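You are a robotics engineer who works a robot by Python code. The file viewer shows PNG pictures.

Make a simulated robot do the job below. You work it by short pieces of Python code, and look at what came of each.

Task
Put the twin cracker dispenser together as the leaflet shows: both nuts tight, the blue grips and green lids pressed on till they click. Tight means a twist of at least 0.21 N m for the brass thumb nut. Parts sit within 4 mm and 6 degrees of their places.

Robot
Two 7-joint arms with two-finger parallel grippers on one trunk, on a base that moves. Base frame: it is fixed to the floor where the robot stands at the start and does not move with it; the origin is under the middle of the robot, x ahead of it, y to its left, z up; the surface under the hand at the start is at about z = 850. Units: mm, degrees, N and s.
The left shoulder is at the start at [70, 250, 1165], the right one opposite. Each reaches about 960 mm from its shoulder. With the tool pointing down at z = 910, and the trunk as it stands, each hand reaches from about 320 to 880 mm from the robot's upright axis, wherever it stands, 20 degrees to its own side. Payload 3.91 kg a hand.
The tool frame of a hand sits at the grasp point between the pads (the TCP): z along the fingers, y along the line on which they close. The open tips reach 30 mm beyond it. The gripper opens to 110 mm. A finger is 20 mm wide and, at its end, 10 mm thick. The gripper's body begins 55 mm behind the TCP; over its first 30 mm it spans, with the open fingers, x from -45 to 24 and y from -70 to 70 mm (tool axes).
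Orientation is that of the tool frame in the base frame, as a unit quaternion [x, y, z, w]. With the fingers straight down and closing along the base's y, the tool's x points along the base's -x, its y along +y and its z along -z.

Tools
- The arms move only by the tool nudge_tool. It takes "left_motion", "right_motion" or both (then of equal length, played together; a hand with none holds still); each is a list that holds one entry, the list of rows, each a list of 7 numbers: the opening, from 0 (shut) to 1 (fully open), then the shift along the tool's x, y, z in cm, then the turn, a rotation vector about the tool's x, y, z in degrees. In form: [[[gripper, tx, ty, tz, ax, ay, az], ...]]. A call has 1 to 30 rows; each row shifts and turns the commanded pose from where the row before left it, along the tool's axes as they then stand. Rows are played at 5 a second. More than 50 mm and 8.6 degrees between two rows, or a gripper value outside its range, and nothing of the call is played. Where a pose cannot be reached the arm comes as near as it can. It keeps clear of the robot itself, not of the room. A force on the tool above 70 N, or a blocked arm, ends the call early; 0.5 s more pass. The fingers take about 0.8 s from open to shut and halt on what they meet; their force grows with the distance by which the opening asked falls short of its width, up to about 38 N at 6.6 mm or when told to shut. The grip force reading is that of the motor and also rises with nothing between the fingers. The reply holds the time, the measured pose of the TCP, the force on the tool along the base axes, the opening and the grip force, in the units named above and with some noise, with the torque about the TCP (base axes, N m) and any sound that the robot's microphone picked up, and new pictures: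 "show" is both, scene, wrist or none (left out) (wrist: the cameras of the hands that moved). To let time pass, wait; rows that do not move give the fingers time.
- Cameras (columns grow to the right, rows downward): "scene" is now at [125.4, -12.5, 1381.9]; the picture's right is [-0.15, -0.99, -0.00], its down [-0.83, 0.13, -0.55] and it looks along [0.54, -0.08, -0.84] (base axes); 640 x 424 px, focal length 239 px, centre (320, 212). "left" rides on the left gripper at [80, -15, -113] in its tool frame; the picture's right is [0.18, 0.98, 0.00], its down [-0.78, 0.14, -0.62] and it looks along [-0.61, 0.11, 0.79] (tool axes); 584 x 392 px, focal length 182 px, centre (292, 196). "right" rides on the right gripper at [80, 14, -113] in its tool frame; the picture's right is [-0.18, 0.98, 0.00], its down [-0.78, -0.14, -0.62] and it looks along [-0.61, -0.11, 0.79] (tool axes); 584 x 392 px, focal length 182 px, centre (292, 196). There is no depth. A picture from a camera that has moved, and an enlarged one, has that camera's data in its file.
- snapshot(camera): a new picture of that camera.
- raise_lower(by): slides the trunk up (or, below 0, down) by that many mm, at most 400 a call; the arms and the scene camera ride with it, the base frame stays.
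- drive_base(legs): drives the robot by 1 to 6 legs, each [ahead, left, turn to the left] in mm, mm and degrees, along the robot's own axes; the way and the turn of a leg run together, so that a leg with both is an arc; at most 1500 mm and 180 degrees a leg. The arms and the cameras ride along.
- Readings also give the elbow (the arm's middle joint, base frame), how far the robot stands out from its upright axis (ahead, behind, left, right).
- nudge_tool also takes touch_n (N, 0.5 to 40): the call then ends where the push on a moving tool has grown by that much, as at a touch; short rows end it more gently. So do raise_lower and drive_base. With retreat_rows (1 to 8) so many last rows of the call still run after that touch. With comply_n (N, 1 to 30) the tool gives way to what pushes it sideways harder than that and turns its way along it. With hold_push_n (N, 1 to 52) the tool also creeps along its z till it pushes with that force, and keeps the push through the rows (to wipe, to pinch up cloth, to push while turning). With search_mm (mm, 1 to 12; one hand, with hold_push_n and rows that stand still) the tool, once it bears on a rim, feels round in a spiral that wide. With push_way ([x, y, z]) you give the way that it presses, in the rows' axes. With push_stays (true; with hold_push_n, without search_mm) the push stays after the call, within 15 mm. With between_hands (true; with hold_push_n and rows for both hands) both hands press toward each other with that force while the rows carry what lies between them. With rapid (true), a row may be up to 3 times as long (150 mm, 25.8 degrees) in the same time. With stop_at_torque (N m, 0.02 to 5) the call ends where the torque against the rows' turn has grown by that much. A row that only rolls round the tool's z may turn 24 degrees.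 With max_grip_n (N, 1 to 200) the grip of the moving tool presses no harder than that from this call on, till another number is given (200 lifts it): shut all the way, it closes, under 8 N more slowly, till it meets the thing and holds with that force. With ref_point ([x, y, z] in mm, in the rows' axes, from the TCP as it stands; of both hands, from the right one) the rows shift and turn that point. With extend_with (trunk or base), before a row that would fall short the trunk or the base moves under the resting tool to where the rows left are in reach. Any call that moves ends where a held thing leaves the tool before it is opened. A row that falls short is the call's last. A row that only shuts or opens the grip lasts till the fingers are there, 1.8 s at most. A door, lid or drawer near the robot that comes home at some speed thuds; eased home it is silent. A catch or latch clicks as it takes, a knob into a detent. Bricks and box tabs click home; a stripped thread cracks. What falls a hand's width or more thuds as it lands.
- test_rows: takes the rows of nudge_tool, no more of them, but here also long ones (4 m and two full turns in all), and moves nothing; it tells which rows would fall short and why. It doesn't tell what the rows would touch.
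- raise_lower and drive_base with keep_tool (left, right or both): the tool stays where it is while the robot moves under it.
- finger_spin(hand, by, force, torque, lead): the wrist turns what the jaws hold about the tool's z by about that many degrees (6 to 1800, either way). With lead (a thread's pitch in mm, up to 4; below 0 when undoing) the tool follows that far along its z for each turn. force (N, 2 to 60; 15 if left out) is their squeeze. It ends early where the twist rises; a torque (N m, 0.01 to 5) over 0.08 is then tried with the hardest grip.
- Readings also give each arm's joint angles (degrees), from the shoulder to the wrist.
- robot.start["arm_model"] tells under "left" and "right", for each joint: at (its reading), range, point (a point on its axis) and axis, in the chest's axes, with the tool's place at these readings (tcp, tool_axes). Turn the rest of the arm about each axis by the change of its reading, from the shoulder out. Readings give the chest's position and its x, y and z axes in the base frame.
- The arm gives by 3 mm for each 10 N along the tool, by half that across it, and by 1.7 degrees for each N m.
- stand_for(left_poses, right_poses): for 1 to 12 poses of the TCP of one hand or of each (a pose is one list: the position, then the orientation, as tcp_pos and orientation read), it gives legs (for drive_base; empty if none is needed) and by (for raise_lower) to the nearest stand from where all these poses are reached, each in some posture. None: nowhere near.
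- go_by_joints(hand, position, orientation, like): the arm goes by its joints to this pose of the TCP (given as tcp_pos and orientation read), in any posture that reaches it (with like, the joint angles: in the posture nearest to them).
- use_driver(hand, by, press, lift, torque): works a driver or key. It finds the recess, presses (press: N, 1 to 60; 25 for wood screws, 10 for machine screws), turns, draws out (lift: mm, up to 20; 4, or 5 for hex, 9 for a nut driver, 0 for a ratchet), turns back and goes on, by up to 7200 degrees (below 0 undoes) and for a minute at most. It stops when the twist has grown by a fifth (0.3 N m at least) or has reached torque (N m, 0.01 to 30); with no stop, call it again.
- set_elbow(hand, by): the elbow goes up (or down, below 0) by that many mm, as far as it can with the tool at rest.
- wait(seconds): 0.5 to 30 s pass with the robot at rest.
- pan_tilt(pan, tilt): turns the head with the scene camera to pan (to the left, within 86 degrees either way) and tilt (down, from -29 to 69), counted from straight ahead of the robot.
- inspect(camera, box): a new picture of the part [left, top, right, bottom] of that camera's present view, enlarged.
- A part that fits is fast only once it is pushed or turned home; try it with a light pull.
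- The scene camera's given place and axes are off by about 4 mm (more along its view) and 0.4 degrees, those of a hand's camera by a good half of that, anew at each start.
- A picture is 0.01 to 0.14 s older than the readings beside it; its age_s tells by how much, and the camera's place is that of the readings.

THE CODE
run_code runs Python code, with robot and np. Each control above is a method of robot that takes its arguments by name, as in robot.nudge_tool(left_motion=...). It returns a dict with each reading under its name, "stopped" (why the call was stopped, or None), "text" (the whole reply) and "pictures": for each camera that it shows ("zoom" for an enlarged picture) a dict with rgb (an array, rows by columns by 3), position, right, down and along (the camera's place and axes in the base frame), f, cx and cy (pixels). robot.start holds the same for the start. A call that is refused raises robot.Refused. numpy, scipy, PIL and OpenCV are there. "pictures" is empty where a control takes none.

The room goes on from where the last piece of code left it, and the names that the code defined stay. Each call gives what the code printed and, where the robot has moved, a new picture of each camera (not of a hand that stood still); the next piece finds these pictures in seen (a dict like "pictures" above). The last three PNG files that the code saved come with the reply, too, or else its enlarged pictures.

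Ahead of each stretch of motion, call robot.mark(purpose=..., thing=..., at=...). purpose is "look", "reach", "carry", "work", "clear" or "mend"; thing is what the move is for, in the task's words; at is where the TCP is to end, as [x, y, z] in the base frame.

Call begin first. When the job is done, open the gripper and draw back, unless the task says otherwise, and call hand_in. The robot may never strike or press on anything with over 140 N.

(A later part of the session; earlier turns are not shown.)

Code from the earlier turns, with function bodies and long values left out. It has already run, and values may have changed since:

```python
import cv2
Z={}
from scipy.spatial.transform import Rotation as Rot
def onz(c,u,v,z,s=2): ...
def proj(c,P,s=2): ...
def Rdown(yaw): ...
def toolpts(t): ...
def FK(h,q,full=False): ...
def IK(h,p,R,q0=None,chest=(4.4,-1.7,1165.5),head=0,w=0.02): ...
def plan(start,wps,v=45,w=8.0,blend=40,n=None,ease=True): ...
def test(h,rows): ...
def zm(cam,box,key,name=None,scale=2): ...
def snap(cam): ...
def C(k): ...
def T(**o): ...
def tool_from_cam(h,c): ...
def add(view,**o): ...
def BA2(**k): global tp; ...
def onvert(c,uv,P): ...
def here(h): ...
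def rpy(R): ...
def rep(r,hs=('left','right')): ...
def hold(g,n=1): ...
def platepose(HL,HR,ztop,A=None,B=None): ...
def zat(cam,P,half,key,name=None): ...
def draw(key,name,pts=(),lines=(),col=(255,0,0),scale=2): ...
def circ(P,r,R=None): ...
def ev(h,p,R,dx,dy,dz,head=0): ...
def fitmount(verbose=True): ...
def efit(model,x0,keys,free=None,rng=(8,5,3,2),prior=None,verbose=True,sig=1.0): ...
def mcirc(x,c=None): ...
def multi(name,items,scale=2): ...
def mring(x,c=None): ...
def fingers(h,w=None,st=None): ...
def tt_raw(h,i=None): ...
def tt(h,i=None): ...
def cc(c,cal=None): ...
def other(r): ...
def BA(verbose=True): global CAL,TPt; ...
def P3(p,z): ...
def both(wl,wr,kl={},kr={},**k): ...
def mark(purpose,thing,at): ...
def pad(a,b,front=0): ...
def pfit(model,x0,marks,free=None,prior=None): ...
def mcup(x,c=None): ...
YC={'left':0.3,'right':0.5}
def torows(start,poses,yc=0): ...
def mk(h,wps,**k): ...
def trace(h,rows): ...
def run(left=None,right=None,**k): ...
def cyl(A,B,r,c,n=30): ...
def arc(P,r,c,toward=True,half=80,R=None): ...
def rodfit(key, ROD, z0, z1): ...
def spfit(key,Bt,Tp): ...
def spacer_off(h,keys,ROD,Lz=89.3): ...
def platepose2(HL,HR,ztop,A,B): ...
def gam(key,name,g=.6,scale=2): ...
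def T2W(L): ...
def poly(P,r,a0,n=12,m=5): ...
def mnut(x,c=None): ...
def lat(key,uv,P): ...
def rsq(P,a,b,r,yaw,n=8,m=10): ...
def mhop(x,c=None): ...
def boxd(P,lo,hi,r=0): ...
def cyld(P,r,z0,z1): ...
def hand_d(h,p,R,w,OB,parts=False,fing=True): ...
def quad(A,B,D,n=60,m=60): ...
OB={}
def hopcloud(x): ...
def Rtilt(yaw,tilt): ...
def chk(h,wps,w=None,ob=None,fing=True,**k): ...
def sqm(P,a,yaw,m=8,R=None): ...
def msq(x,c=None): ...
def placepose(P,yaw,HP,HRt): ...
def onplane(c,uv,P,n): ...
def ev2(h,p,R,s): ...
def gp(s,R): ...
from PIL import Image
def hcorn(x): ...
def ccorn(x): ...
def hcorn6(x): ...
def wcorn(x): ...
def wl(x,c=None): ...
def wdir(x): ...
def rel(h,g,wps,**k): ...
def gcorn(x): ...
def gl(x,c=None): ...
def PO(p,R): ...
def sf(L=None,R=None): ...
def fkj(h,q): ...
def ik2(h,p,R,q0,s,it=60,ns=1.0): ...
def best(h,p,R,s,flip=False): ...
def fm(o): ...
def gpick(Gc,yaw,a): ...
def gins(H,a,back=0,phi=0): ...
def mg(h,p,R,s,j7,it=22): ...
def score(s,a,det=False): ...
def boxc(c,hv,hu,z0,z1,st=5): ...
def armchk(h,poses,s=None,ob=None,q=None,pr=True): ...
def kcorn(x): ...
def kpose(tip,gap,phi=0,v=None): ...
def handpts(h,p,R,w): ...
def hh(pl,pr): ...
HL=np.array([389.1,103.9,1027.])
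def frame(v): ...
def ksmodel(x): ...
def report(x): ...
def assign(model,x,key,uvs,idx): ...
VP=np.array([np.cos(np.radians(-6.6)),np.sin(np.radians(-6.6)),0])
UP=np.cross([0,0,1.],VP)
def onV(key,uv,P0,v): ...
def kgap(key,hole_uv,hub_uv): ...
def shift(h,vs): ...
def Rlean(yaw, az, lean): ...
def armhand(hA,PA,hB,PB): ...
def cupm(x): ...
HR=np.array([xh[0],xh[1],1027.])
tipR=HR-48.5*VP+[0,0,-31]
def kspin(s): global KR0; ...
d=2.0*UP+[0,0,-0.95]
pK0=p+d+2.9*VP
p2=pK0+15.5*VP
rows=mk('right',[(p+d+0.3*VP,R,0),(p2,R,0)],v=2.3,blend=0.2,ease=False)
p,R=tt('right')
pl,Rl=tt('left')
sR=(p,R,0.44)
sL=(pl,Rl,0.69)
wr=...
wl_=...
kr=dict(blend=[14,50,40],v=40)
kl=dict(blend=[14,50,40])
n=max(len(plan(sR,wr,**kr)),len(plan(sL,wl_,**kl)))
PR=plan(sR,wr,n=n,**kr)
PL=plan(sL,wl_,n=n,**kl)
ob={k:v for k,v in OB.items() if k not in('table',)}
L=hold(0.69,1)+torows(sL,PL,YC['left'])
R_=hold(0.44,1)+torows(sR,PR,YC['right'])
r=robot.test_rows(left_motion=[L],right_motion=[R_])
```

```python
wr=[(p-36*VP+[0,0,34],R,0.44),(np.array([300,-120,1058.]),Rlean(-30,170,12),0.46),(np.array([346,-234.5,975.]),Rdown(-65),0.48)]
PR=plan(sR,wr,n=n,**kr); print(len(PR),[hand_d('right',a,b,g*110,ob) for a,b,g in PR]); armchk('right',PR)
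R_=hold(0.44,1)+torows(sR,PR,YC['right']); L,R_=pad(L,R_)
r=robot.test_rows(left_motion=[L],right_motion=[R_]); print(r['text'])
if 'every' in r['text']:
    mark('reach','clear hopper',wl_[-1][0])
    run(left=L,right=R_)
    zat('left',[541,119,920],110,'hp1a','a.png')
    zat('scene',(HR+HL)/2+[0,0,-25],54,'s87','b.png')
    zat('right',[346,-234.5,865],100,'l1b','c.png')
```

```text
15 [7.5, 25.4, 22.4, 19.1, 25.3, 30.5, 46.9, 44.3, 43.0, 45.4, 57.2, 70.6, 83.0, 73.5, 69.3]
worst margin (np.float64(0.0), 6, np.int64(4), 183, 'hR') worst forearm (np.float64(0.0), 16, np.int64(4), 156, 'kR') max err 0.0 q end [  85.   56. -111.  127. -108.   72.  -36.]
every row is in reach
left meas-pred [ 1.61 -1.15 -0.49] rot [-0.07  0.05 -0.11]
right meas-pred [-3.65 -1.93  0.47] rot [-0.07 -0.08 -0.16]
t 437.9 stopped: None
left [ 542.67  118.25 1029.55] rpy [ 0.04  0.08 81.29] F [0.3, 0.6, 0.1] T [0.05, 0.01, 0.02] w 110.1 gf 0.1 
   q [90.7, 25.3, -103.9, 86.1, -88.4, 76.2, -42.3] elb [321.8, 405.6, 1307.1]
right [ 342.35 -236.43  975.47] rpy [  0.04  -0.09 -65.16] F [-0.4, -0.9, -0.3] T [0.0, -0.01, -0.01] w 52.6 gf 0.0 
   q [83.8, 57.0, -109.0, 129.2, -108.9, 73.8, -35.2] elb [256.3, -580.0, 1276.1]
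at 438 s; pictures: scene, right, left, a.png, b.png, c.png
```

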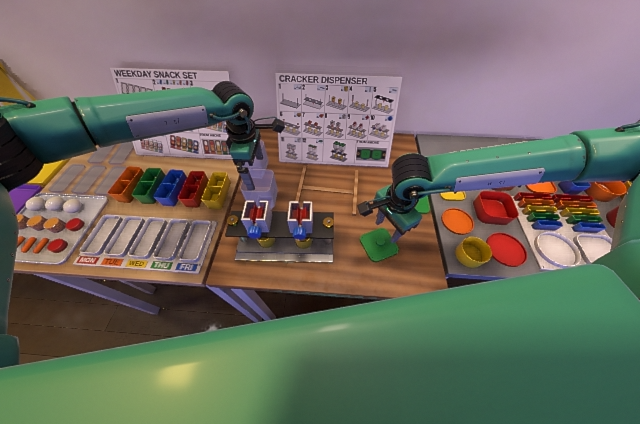

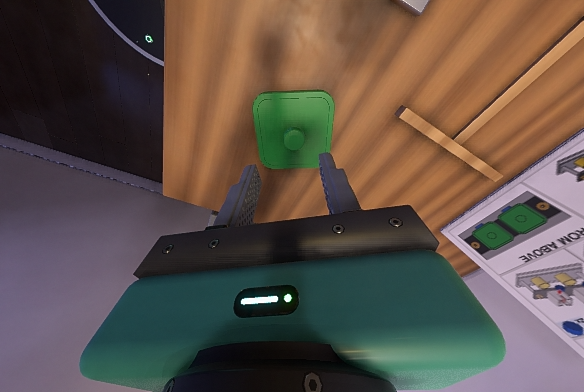

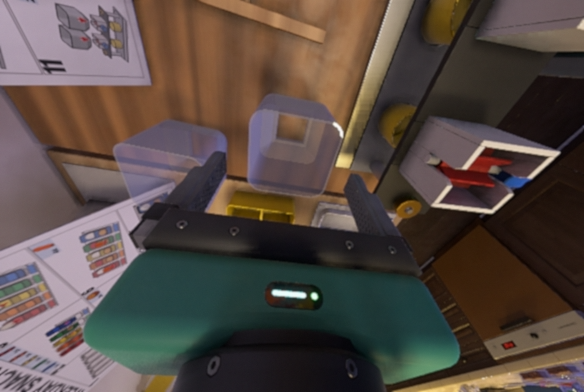

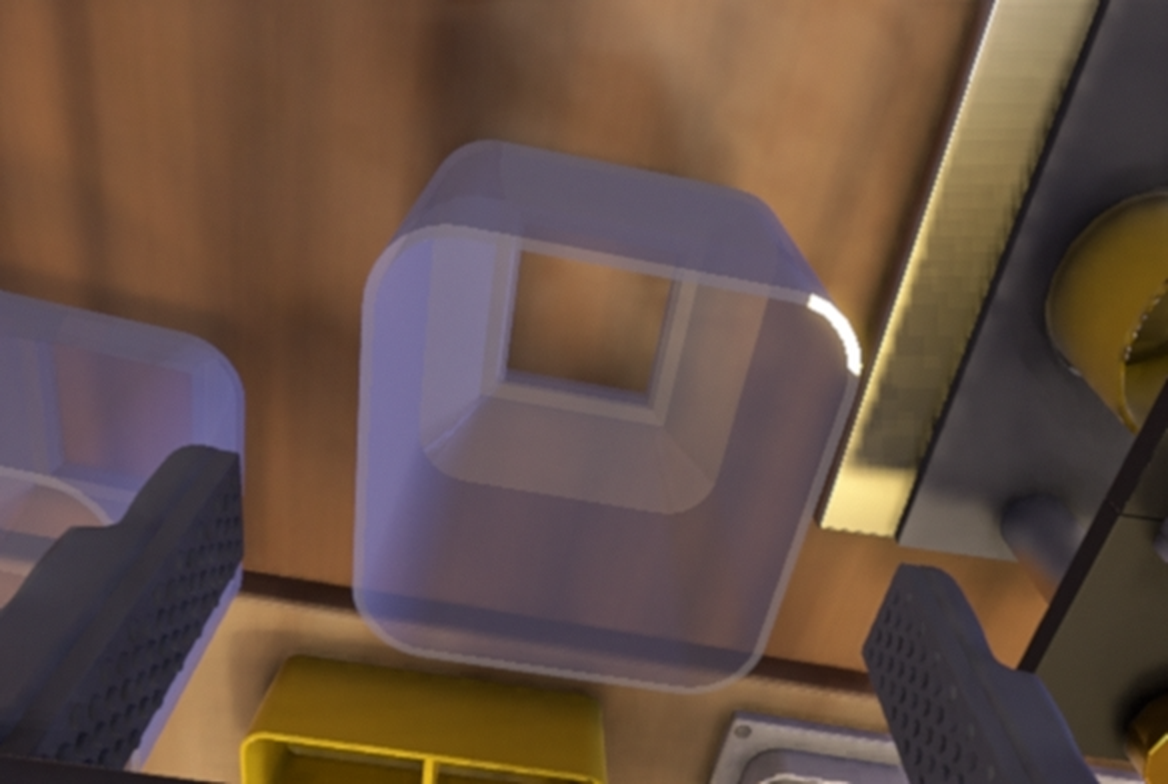

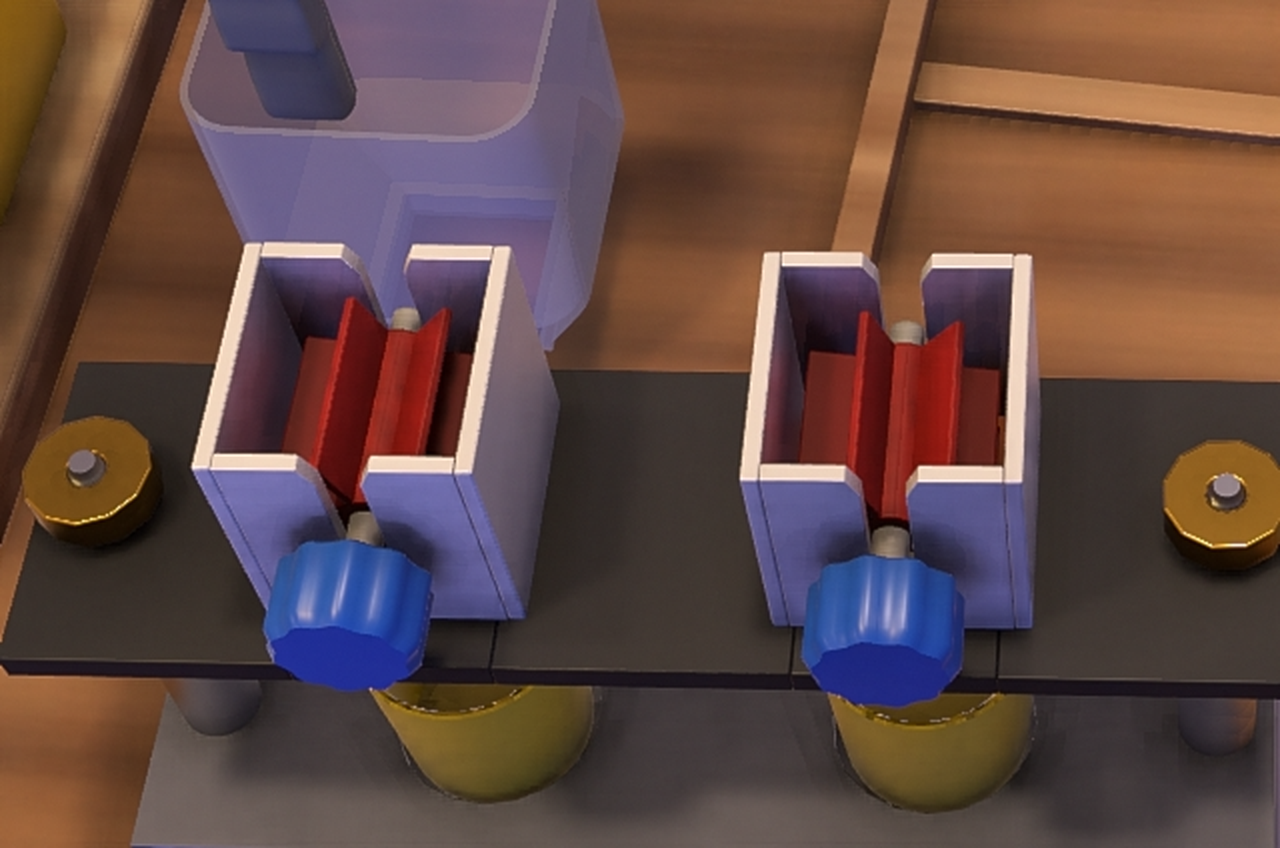

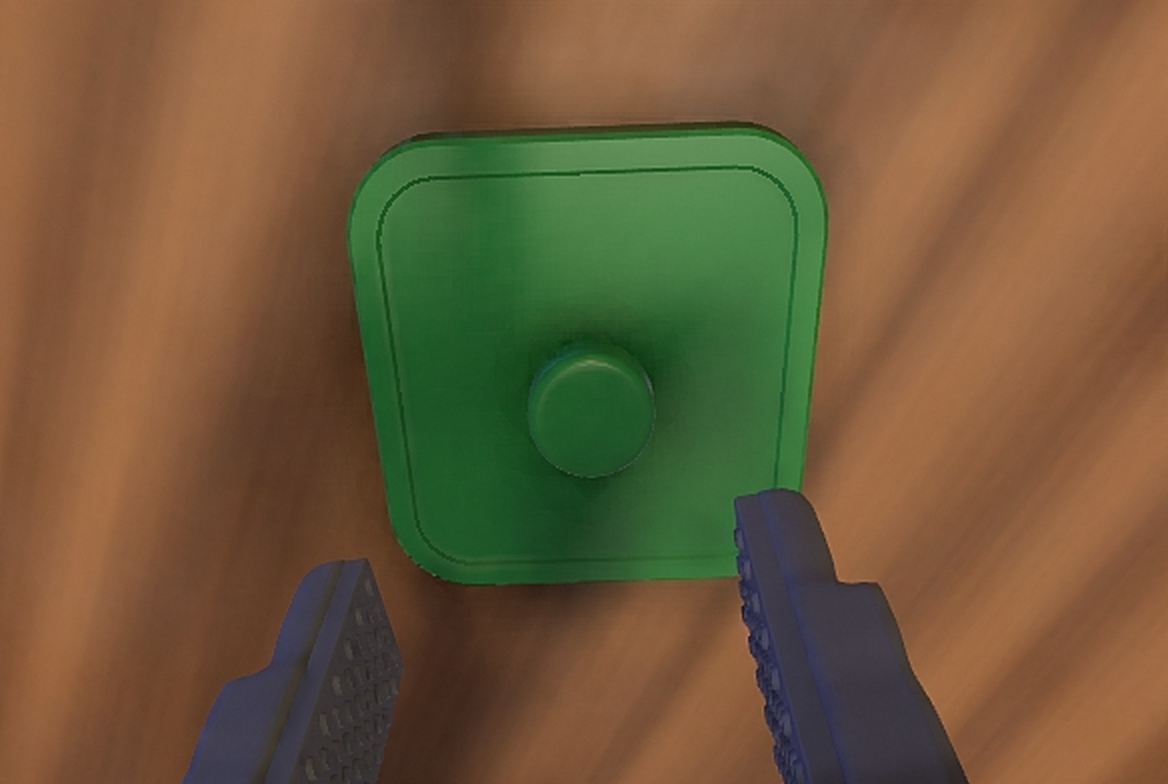

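```python
xr=efit(mhop,[541.2,119.3,970.5,44.7,44.7,16.7,-8.6],['hp1a'],free=[0,1,2,6],rng=(6,4,2))
c=C('hp1a'); Q=np.array([onz(c,*uv,849.5) for uv in [(521,251),(674,279),(646,399),(507,368)]]); print(Q.mean(0),np.linalg.norm(Q-np.roll(Q,1,0),axis=1))
draw('hp1a','a.png',lines=mhop(xr))
zat('right',[541,119,880],30,'hp1r','b.png')
zat('scene',[687,155,900],54,'s88','c.png')
```

```text
[539.98 119.9  972.79  44.7   44.7   16.7   -8.6 ] med 0.21
[540.29 125.77 849.5 ] [34.36 44.98 36.69 44.34]
at 438 s; pictures: a.png, b.png, c.png
```

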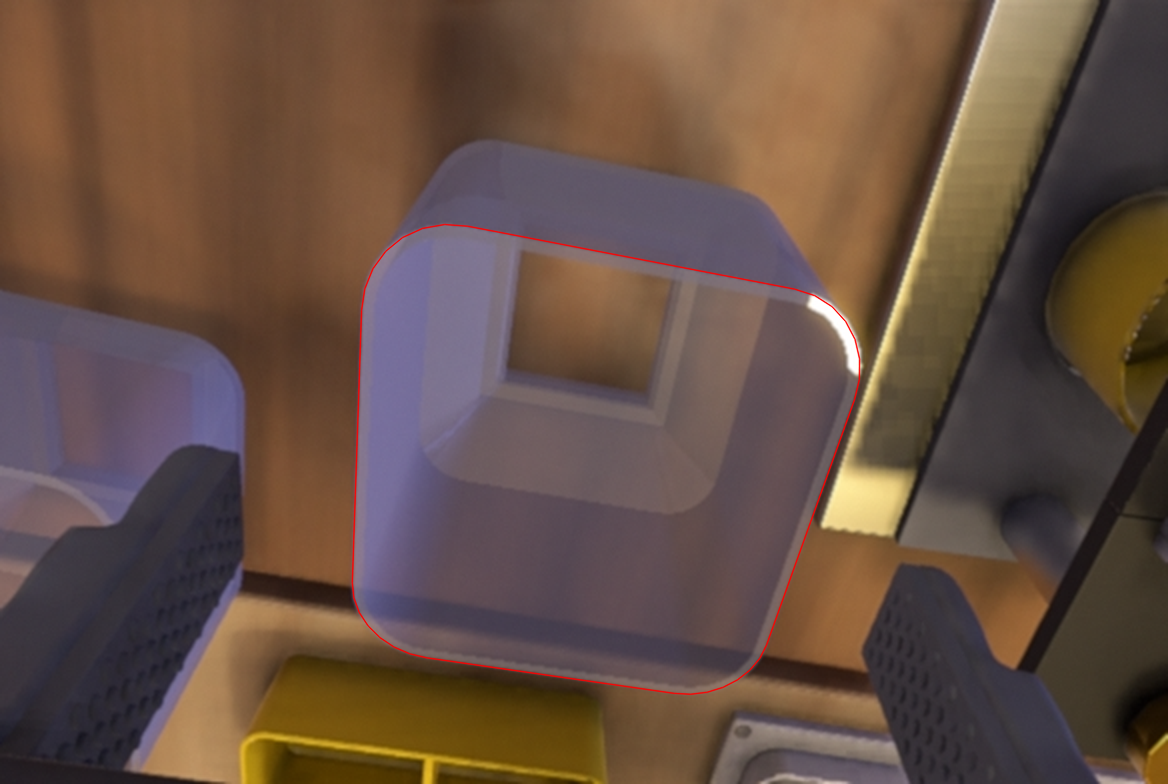

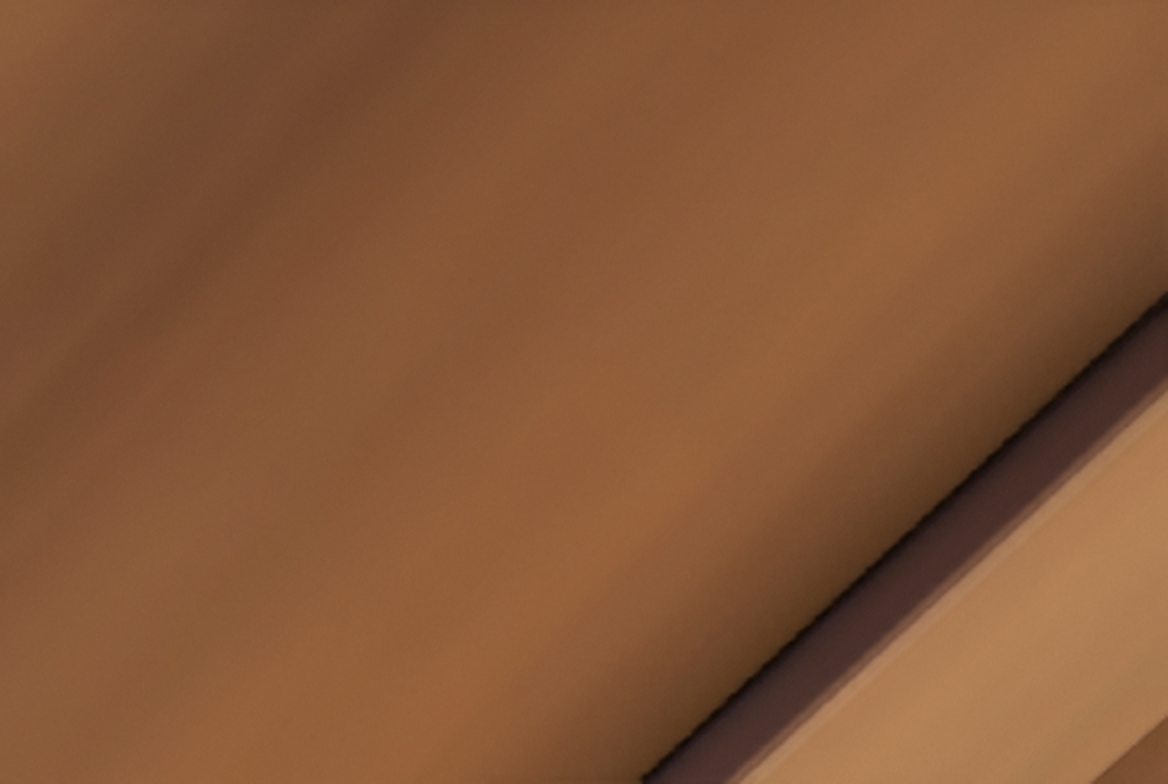

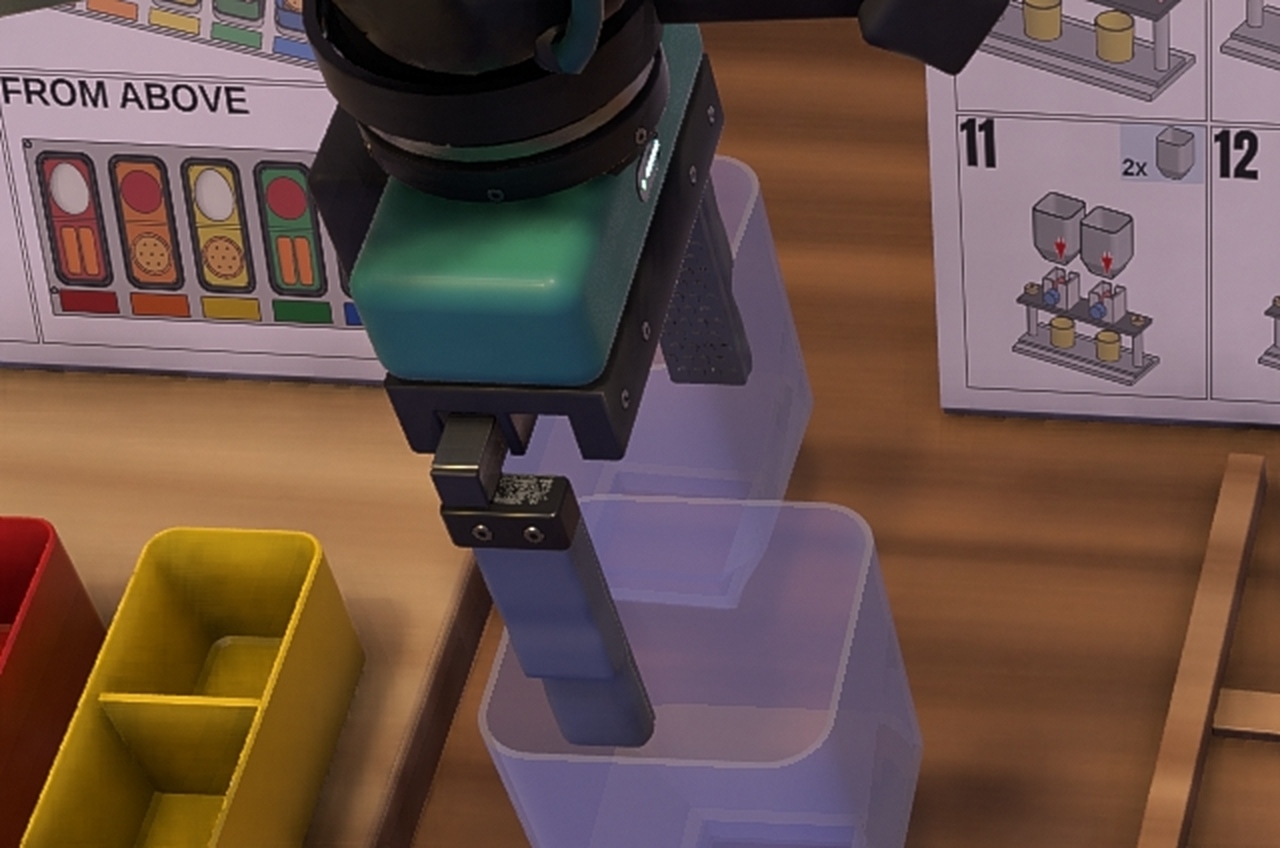

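```python
P=np.array([540.1,120.0,957.]); R=Rdown(81.4)
chk('left',[(P,R,0.97)],ob={k:OB[k] for k in ('hop1','hop2','hL','plate')})
mark('reach','clear hopper',P)
rows=mk('left',[(P+[0,0,50],R,1.0),(P,R,0.95)],v=22,blend=5)+hold(0.0,2)
run(left=rows,max_grip_n=30)
zat('left',[541,119,920],150,'hp1b','a.png')
```

```text
min clearance 7.2 at [540. 120. 957.] {'hop1': (7.2, 'fing')}
left meas-pred [-0.82 -1.63  0.12] rot [ 0.15  0.15 -0.21]
t 440.8 stopped: None
left [539.51 118.84 957.08] rpy [ 0.17 -0.12 81.19] F [-0.6, -0.1, -0.7] T [0.0, -0.01, 0.01] w 89.3 gf 27.1 
   q [85.2, 23.7, -107.1, 83.1, -92.4, 70.7, -42.4] elb [325.7, 396.7, 1274.1]
at 441 s; pictures: scene, left, a.png
```

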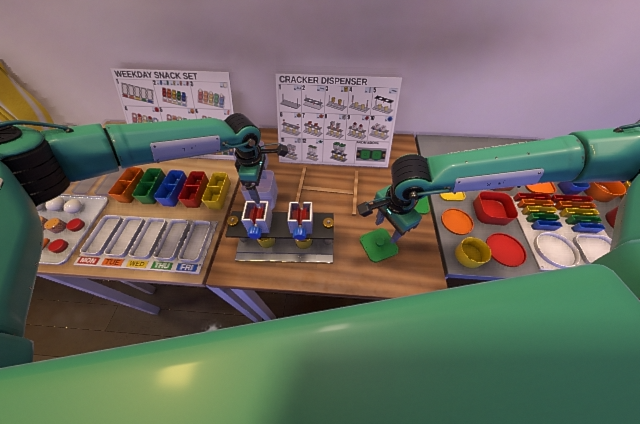

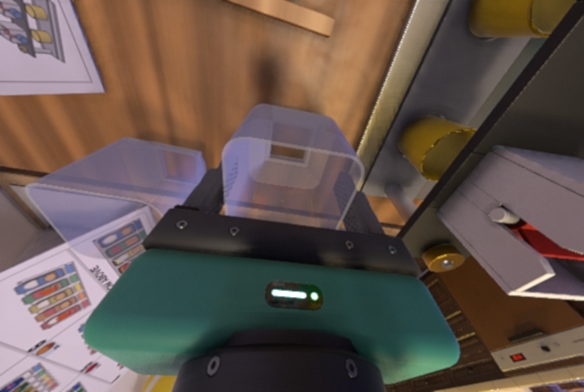

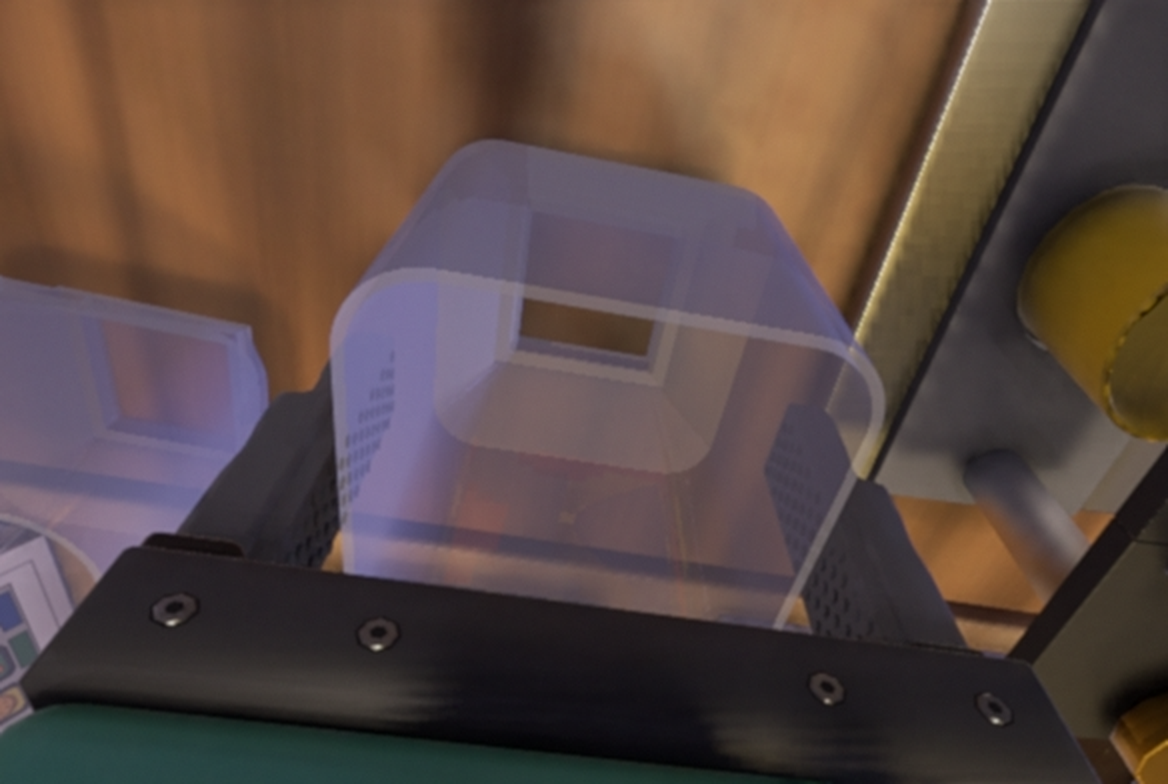

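```python
p,R=tt('left'); HP=R.inv().apply(np.array([540.0,120.0,849.5])-p); HRt=R.inv()*Rot.from_euler('z',-8.7,degrees=True); print(HP)
xh=pfit(hcorn,[*HR,-6.6,28.8,62,25.2],[('s87',i,uv) for i,uv in zip((1,2,3,0,5,4),[(740,480),(763,253),(1032,254),(1023,483),(773,625),(1032,628)])],free=[0,1,3,5]); HR=np.array([xh[0],xh[1],1027.]); yR=xh[3]
xh=pfit(hcorn,[*HL,-6.3,28.8,62,25.2],[('s87',i,uv) for i,uv in zip((1,2,3,0,4),[(192,467),(245,243),(510,246),(472,473),(525,618)])],free=[0,1,3,5]); HL=np.array([xh[0],xh[1],1027.]); yL=xh[3]
ph,Rh=placepose(HR+[0,0,16],-6.55,HP,HRt); print(ph,rpy(Rh))
wl_=[(p+[-4,-4,90],R,0),(np.array([505,70,1168.]),Rh,0),(ph+[25,14,10],Rh,0),(ph,Rh,0)]
kl=dict(blend=[30,55,15,10],v=36); rows=mk('left',wl_,**kl); test('left',rows); print(trace('left',rows).round(0)); armchk('left',plan(here('left'),wl_,**kl))
mark('carry','clear hopper',ph)
run(left=rows)
zat('left',HR+[0,0,30],110,'hp1c','a.png')
zat('scene',HR+[0,0,30],54,'s89','b.png')
```

```text
[ -0.99  -0.63 107.58]
[ 375.89   -7.86 1027.     -6.05   28.8    61.78   25.2 ] res [ 0.6  0.2  1.3 -0.2 -1.2  0.7 -1.2 -0.4  0.7  0.3 -0.1 -0.4]
[ 389.33  104.35 1027.     -6.44   28.8    61.78   25.2 ] res [-0.3  1.4  0.6 -0.5  0.2 -0.1 -1.2 -0.6  0.7 -0.3]
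[ 375.44   -9.05 1150.58] [ 0.17 -0.12 83.34]
left 12 rows: every row is in reach
[[ 539.  118.  974.]
 [ 537.  117. 1008.]
 [ 535.  113. 1042.]
 [ 529.  105. 1074.]
 [ 521.   93. 1106.]
 [ 511.   81. 1136.]
 [ 492.   64. 1158.]
 [ 465.   45. 1165.]
 [ 436.   27. 1163.]
 [ 407.    9. 1161.]
 [ 385.   -4. 1155.]
 [ 375.   -9. 1151.]]
worst margin (np.float64(0.0), 31, np.int64(6), 274, 'hL') worst forearm (np.float64(0.0), 41, np.int64(3), 123, 'hL') max err 0.0 q end [ 103.   17. -100.  109.  -80.   80.  -10.]
left meas-pred [-2.65  1.8  -1.92] rot [ 0.22 -0.12 -0.11]
t 443.6 stopped: None
left [ 373.02   -7.4  1148.83] rpy [ 0.08 -0.35 83.23] F [-1.2, -0.1, -0.7] T [0.01, -0.01, 0.01] w 89.3 gf 26.9 
   q [101.8, 17.9, -97.9, 111.4, -81.2, 82.2, -8.8] elb [333.2, 358.6, 1388.0]
at 444 s; pictures: scene, left, a.png, b.png
```

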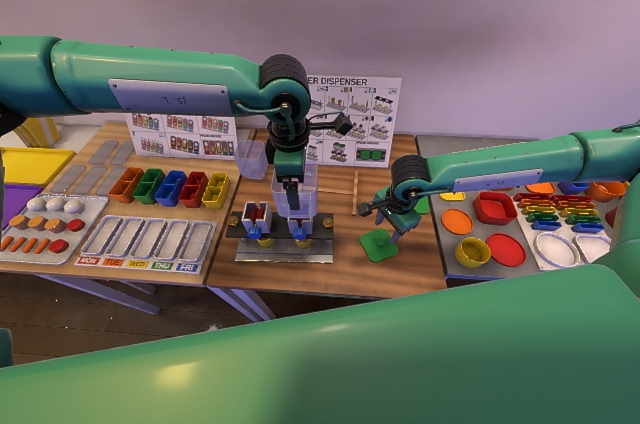

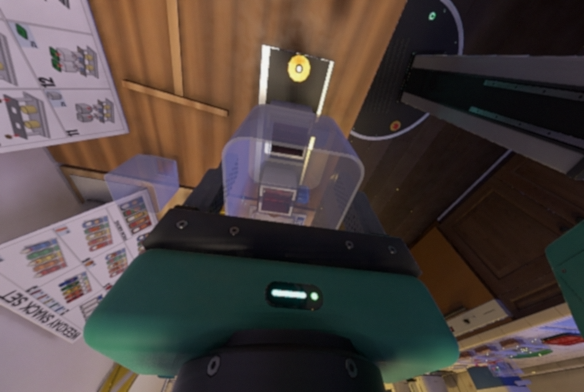

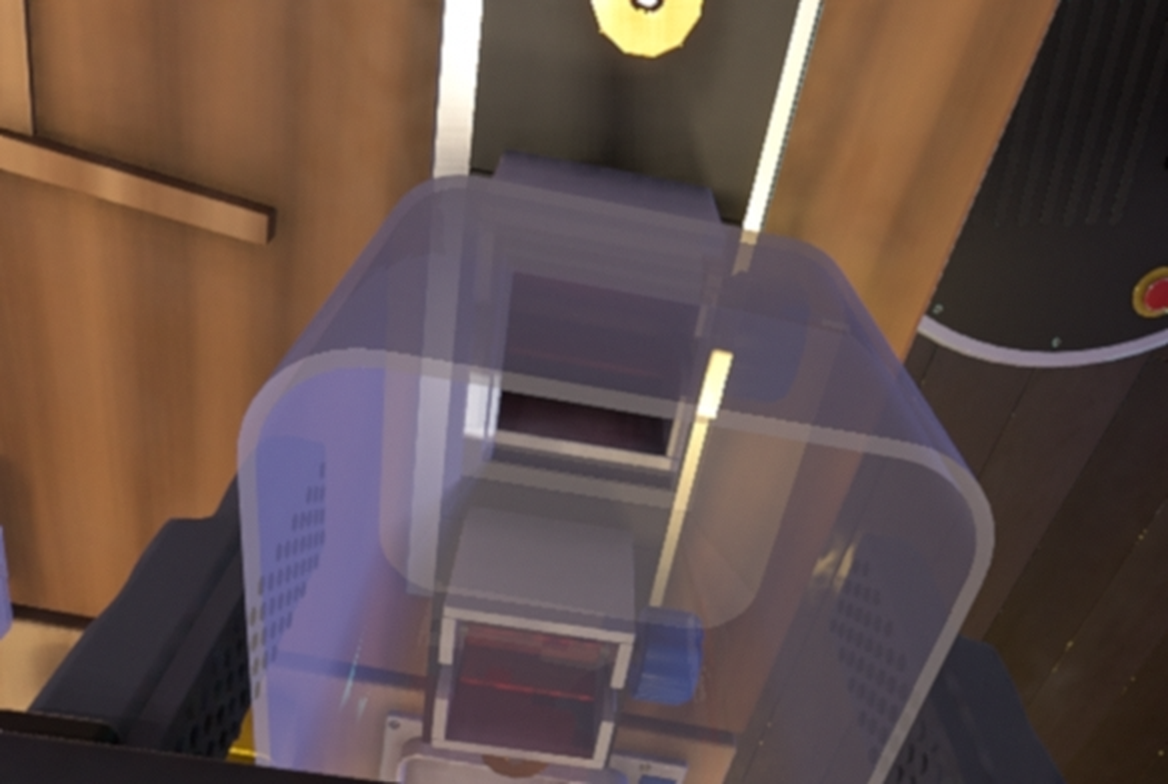

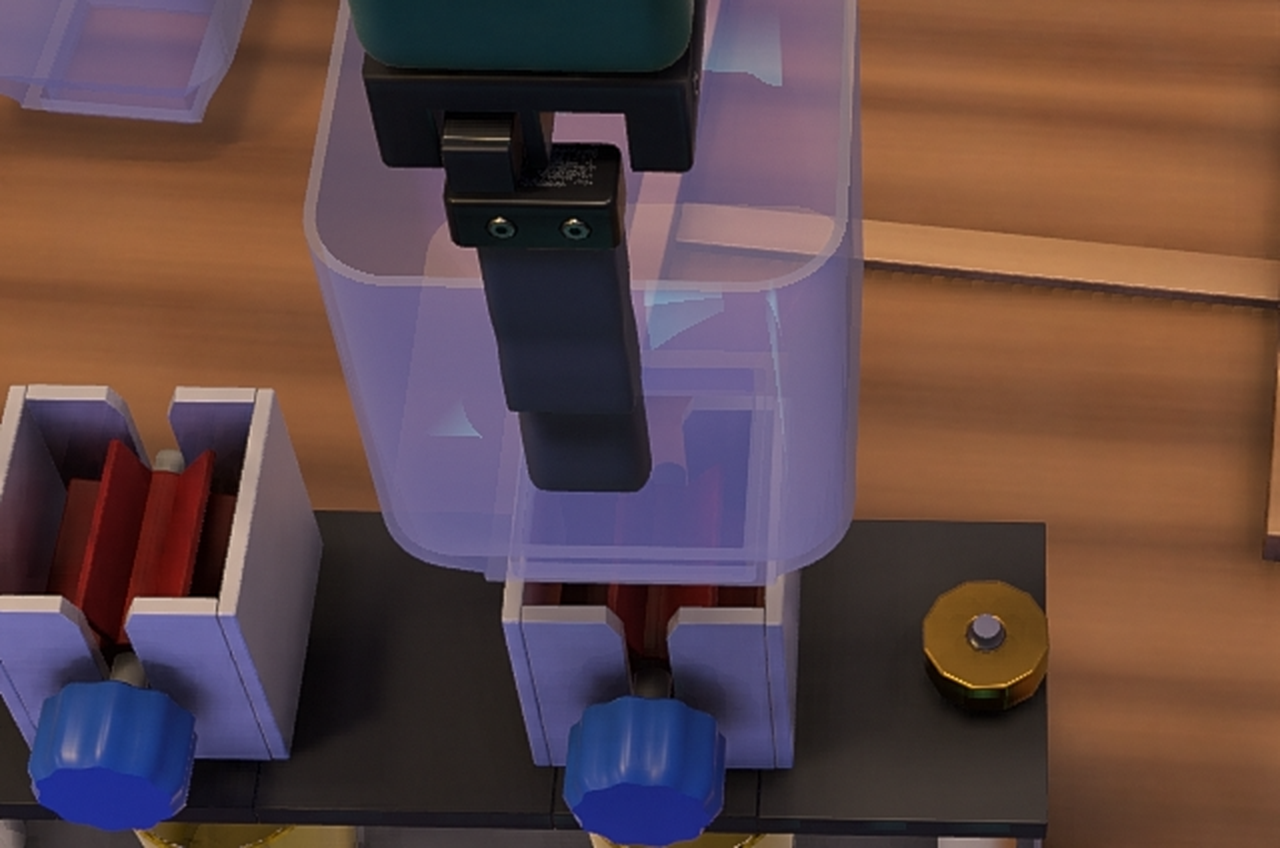

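```python
def enh(key,name,box=None,lines=(),S=1200):
    im=Z[key]['rgb']; H,W=im.shape[:2]; box=np.array(box if box else [0,0,2*W,2*H])/2.
    k=S/(box[2]-box[0]); M=np.array([[k,0,(-box[0]+.5)*k-.5],[0,k,(-box[1]+.5)*k-.5]])
    o=cv2.warpAffine(im,M,(S,int((box[3]-box[1])*k)),flags=cv2.INTER_CUBIC).astype(float)
    b=cv2.GaussianBlur(o,(0,0),25); o=np.clip(128+(b-128)*.5+(cv2.GaussianBlur(o,(0,0),1.2)-b)*4,0,255).astype(np.uint8)
    for L in lines:
        cl=(255,0,0)
        if isinstance(L,tuple): L,cl=L
        q=(proj(C(key),np.array(L),1)-box[:2])*k-.5; cv2.polylines(o,[np.round(q*16).astype(np.int32)],False,cl,1,cv2.LINE_AA,4)
    Image.fromarray(o).save(name); return k/2,box[:2]*2
print(enh('s89','a.png',[440,330,840,680]))
zat('left',HR+[0,0,15],49,'hp1d'); print(enh('hp1d','b.png',[0,0,1168,784],S=1168))
print(enh('s89','c.png',[0,0,300,160]))
```

```text
(np.float64(3.0), array([440., 330.]))
(np.float64(1.0), array([0., 0.]))
(np.float64(4.0), array([0., 0.]))
at 444 s; pictures: a.png, b.png, c.png
```

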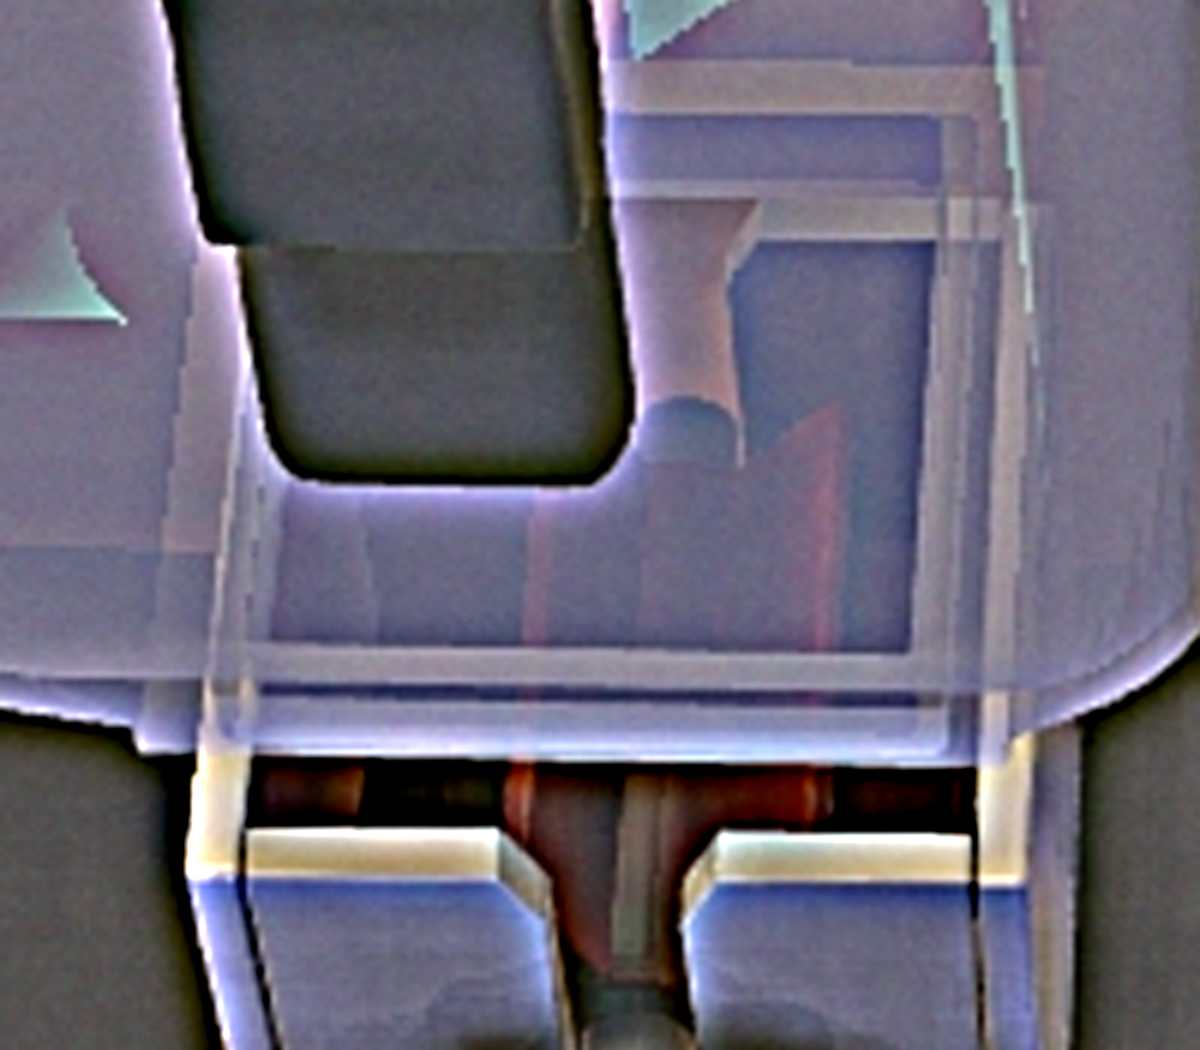

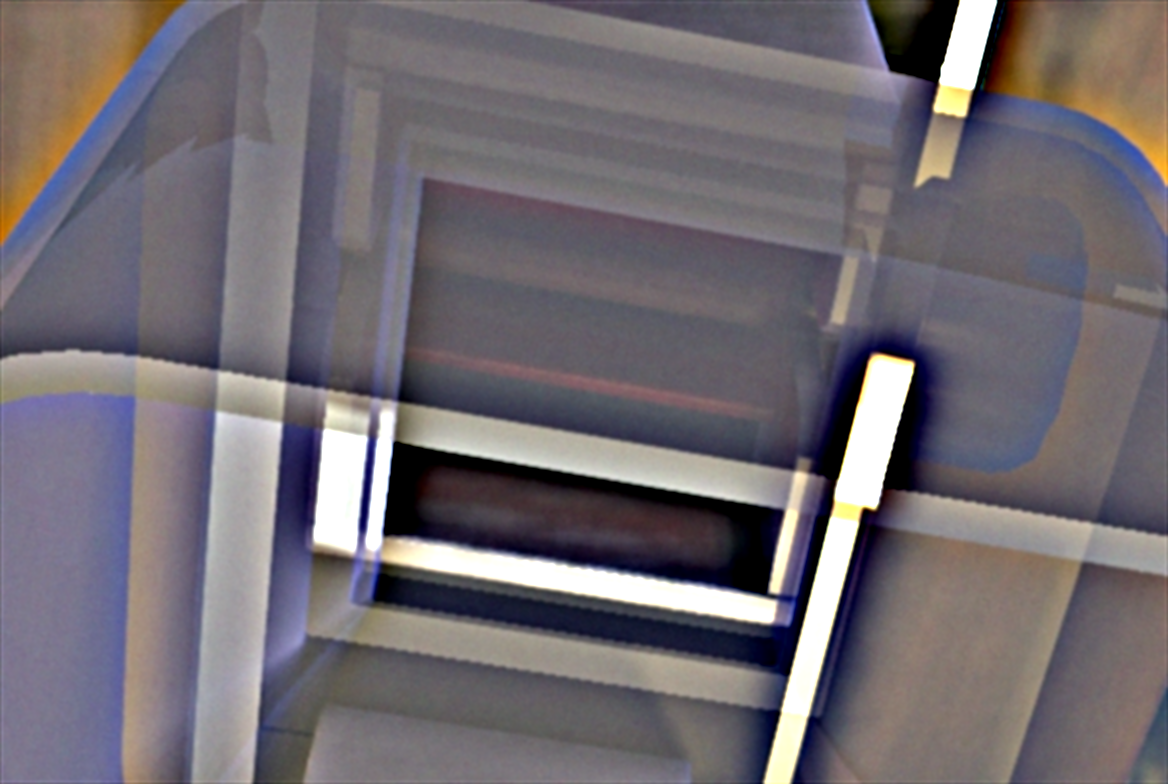

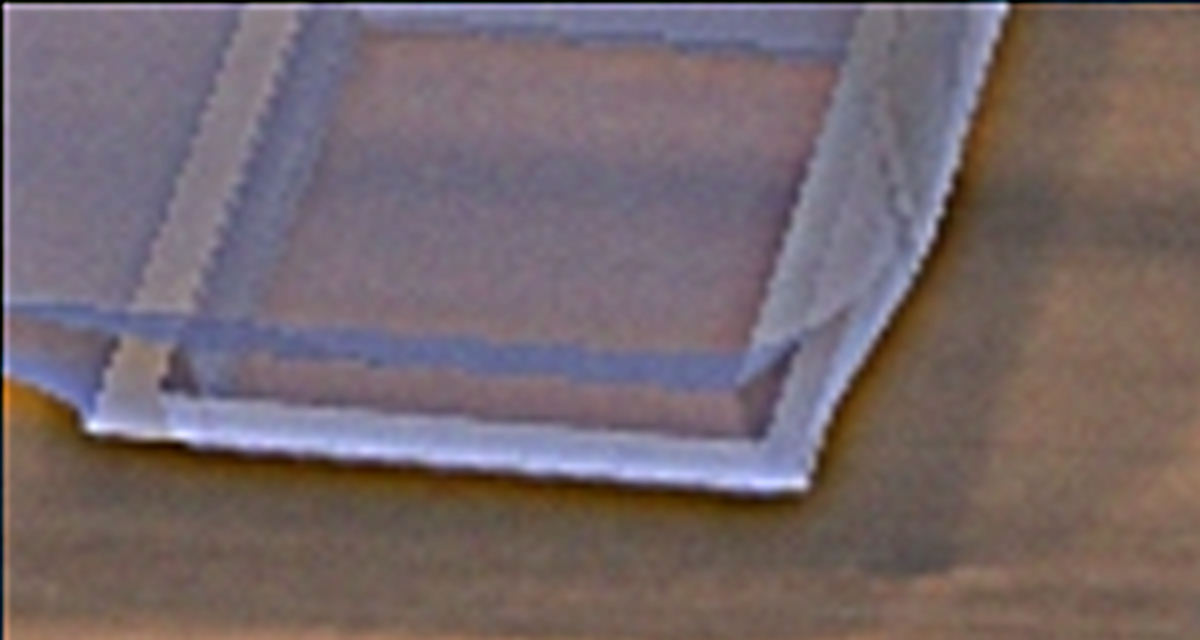

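```python
def sqc(P,a,yaw): 
    return [q[None] for q in np.array(P)+Rot.from_euler('z',yaw,degrees=True).apply([(-a,-a,0),(-a,a,0),(a,a,0),(a,-a,0)])]
def hsmodel(x):
    # 0-3 shoulder xyz yaw, 4 half, 5-8 housing xyz yaw, 9-11 left offset
    A=sqc(x[:3],x[4],x[3]); B=sqc(x[5:8],28.8,x[8]); o=A+B+[np.vstack([B[i],B[(i+1)%4]]) for i in range(4)]+[np.vstack([A[i],A[(i+1)%4]]) for i in range(4)]+sqc(x[5:8]-np.array([0,0,62]),28.8,x[8])
    return o+[q+x[9:12] for q in o]  # +20
p,R=tt('left'); x0=np.array([*(p+R.apply(HP)+[0,0,7.5]),-6.6,28.8,*HR,-6.1,0,0,0])
ms=[('s89',1,(485,580.7)),('s89',0,(775,585)),('s89',3,(788.3,352)),('s89',5,(502.7,622.3)),('s89',4,(783.3,625.3)),('s89',7,(790,397.7)),('s89',17,(535,765)),('s89',16,(794,768))]
ml=[('hp1d',22,(307,635)),('hp1d',33,(600,683)),('hp1d',33,(780,711)),('hp1d',26,(313,550)),('hp1d',29,(600,594)),('hp1d',29,(780,623)),('hp1d',30,(326,400)),('hp1c',39,(504,153)),('hp1c',36,(711,188))]
x=pfit(hsmodel,x0,ms+ml,prior=[3,3,3,1,.3,1,1,.5,1,1,1,1]); d=x[5:8]-x[:3]; print('housing-shoulder V,U,z',d@VP,d@UP,d[2],'yaw',x[8]-x[3]); print(x0[:3])
M=hsmodel(x); enh('hp1d','a.png',[0,0,1168,784],S=1168,lines=M[32:36]+[(q,(0,255,0)) for q in M[28:32]]); enh('s89','b.png',[440,330,840,680],lines=M[12:16]+[(q,(0,255,0)) for q in M[8:12]])
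xr=efit(mhop,[*(p+[0,0,15]),45,45,16.7,-6.6],['hp1c','s89'],free=[0,1,2,6],rng=(6,4,2)); draw('s89','c.png',lines=mhop(xr))
```

```text
[ 373.53   -7.   1046.75   -6.66   29.05  375.86   -7.77 1026.8    -5.93   -0.58    1.44   -0.54] res [-0.7 -0.4  0.2  0.2 -0.4 -0.6  0.3  0.3 -0.7 -0.9  1.1 -0.4  1.1  1.6 -1.1  0.4  0.3 -0.1 -0.8  0.3  0.3  0.9  1.  -0.2  0.8  2.5 -2.5 -2.2 -0.2
 -0.1 -0.4 -0.7 -0.1  0.8 -0.   0.1 -0.4  0.2 -0.6  1.4 -0.5]
housing-shoulder V,U,z 2.4010493017271806 -0.4943437911029823 -19.942156801708506 yaw 0.7217638402436393
[ 373.69   -5.81 1048.75]
[ 372.81   -7.28 1162.87   45.     45.     16.7    -6.25] med 0.01
at 444 s; pictures: a.png, b.png, c.png
```

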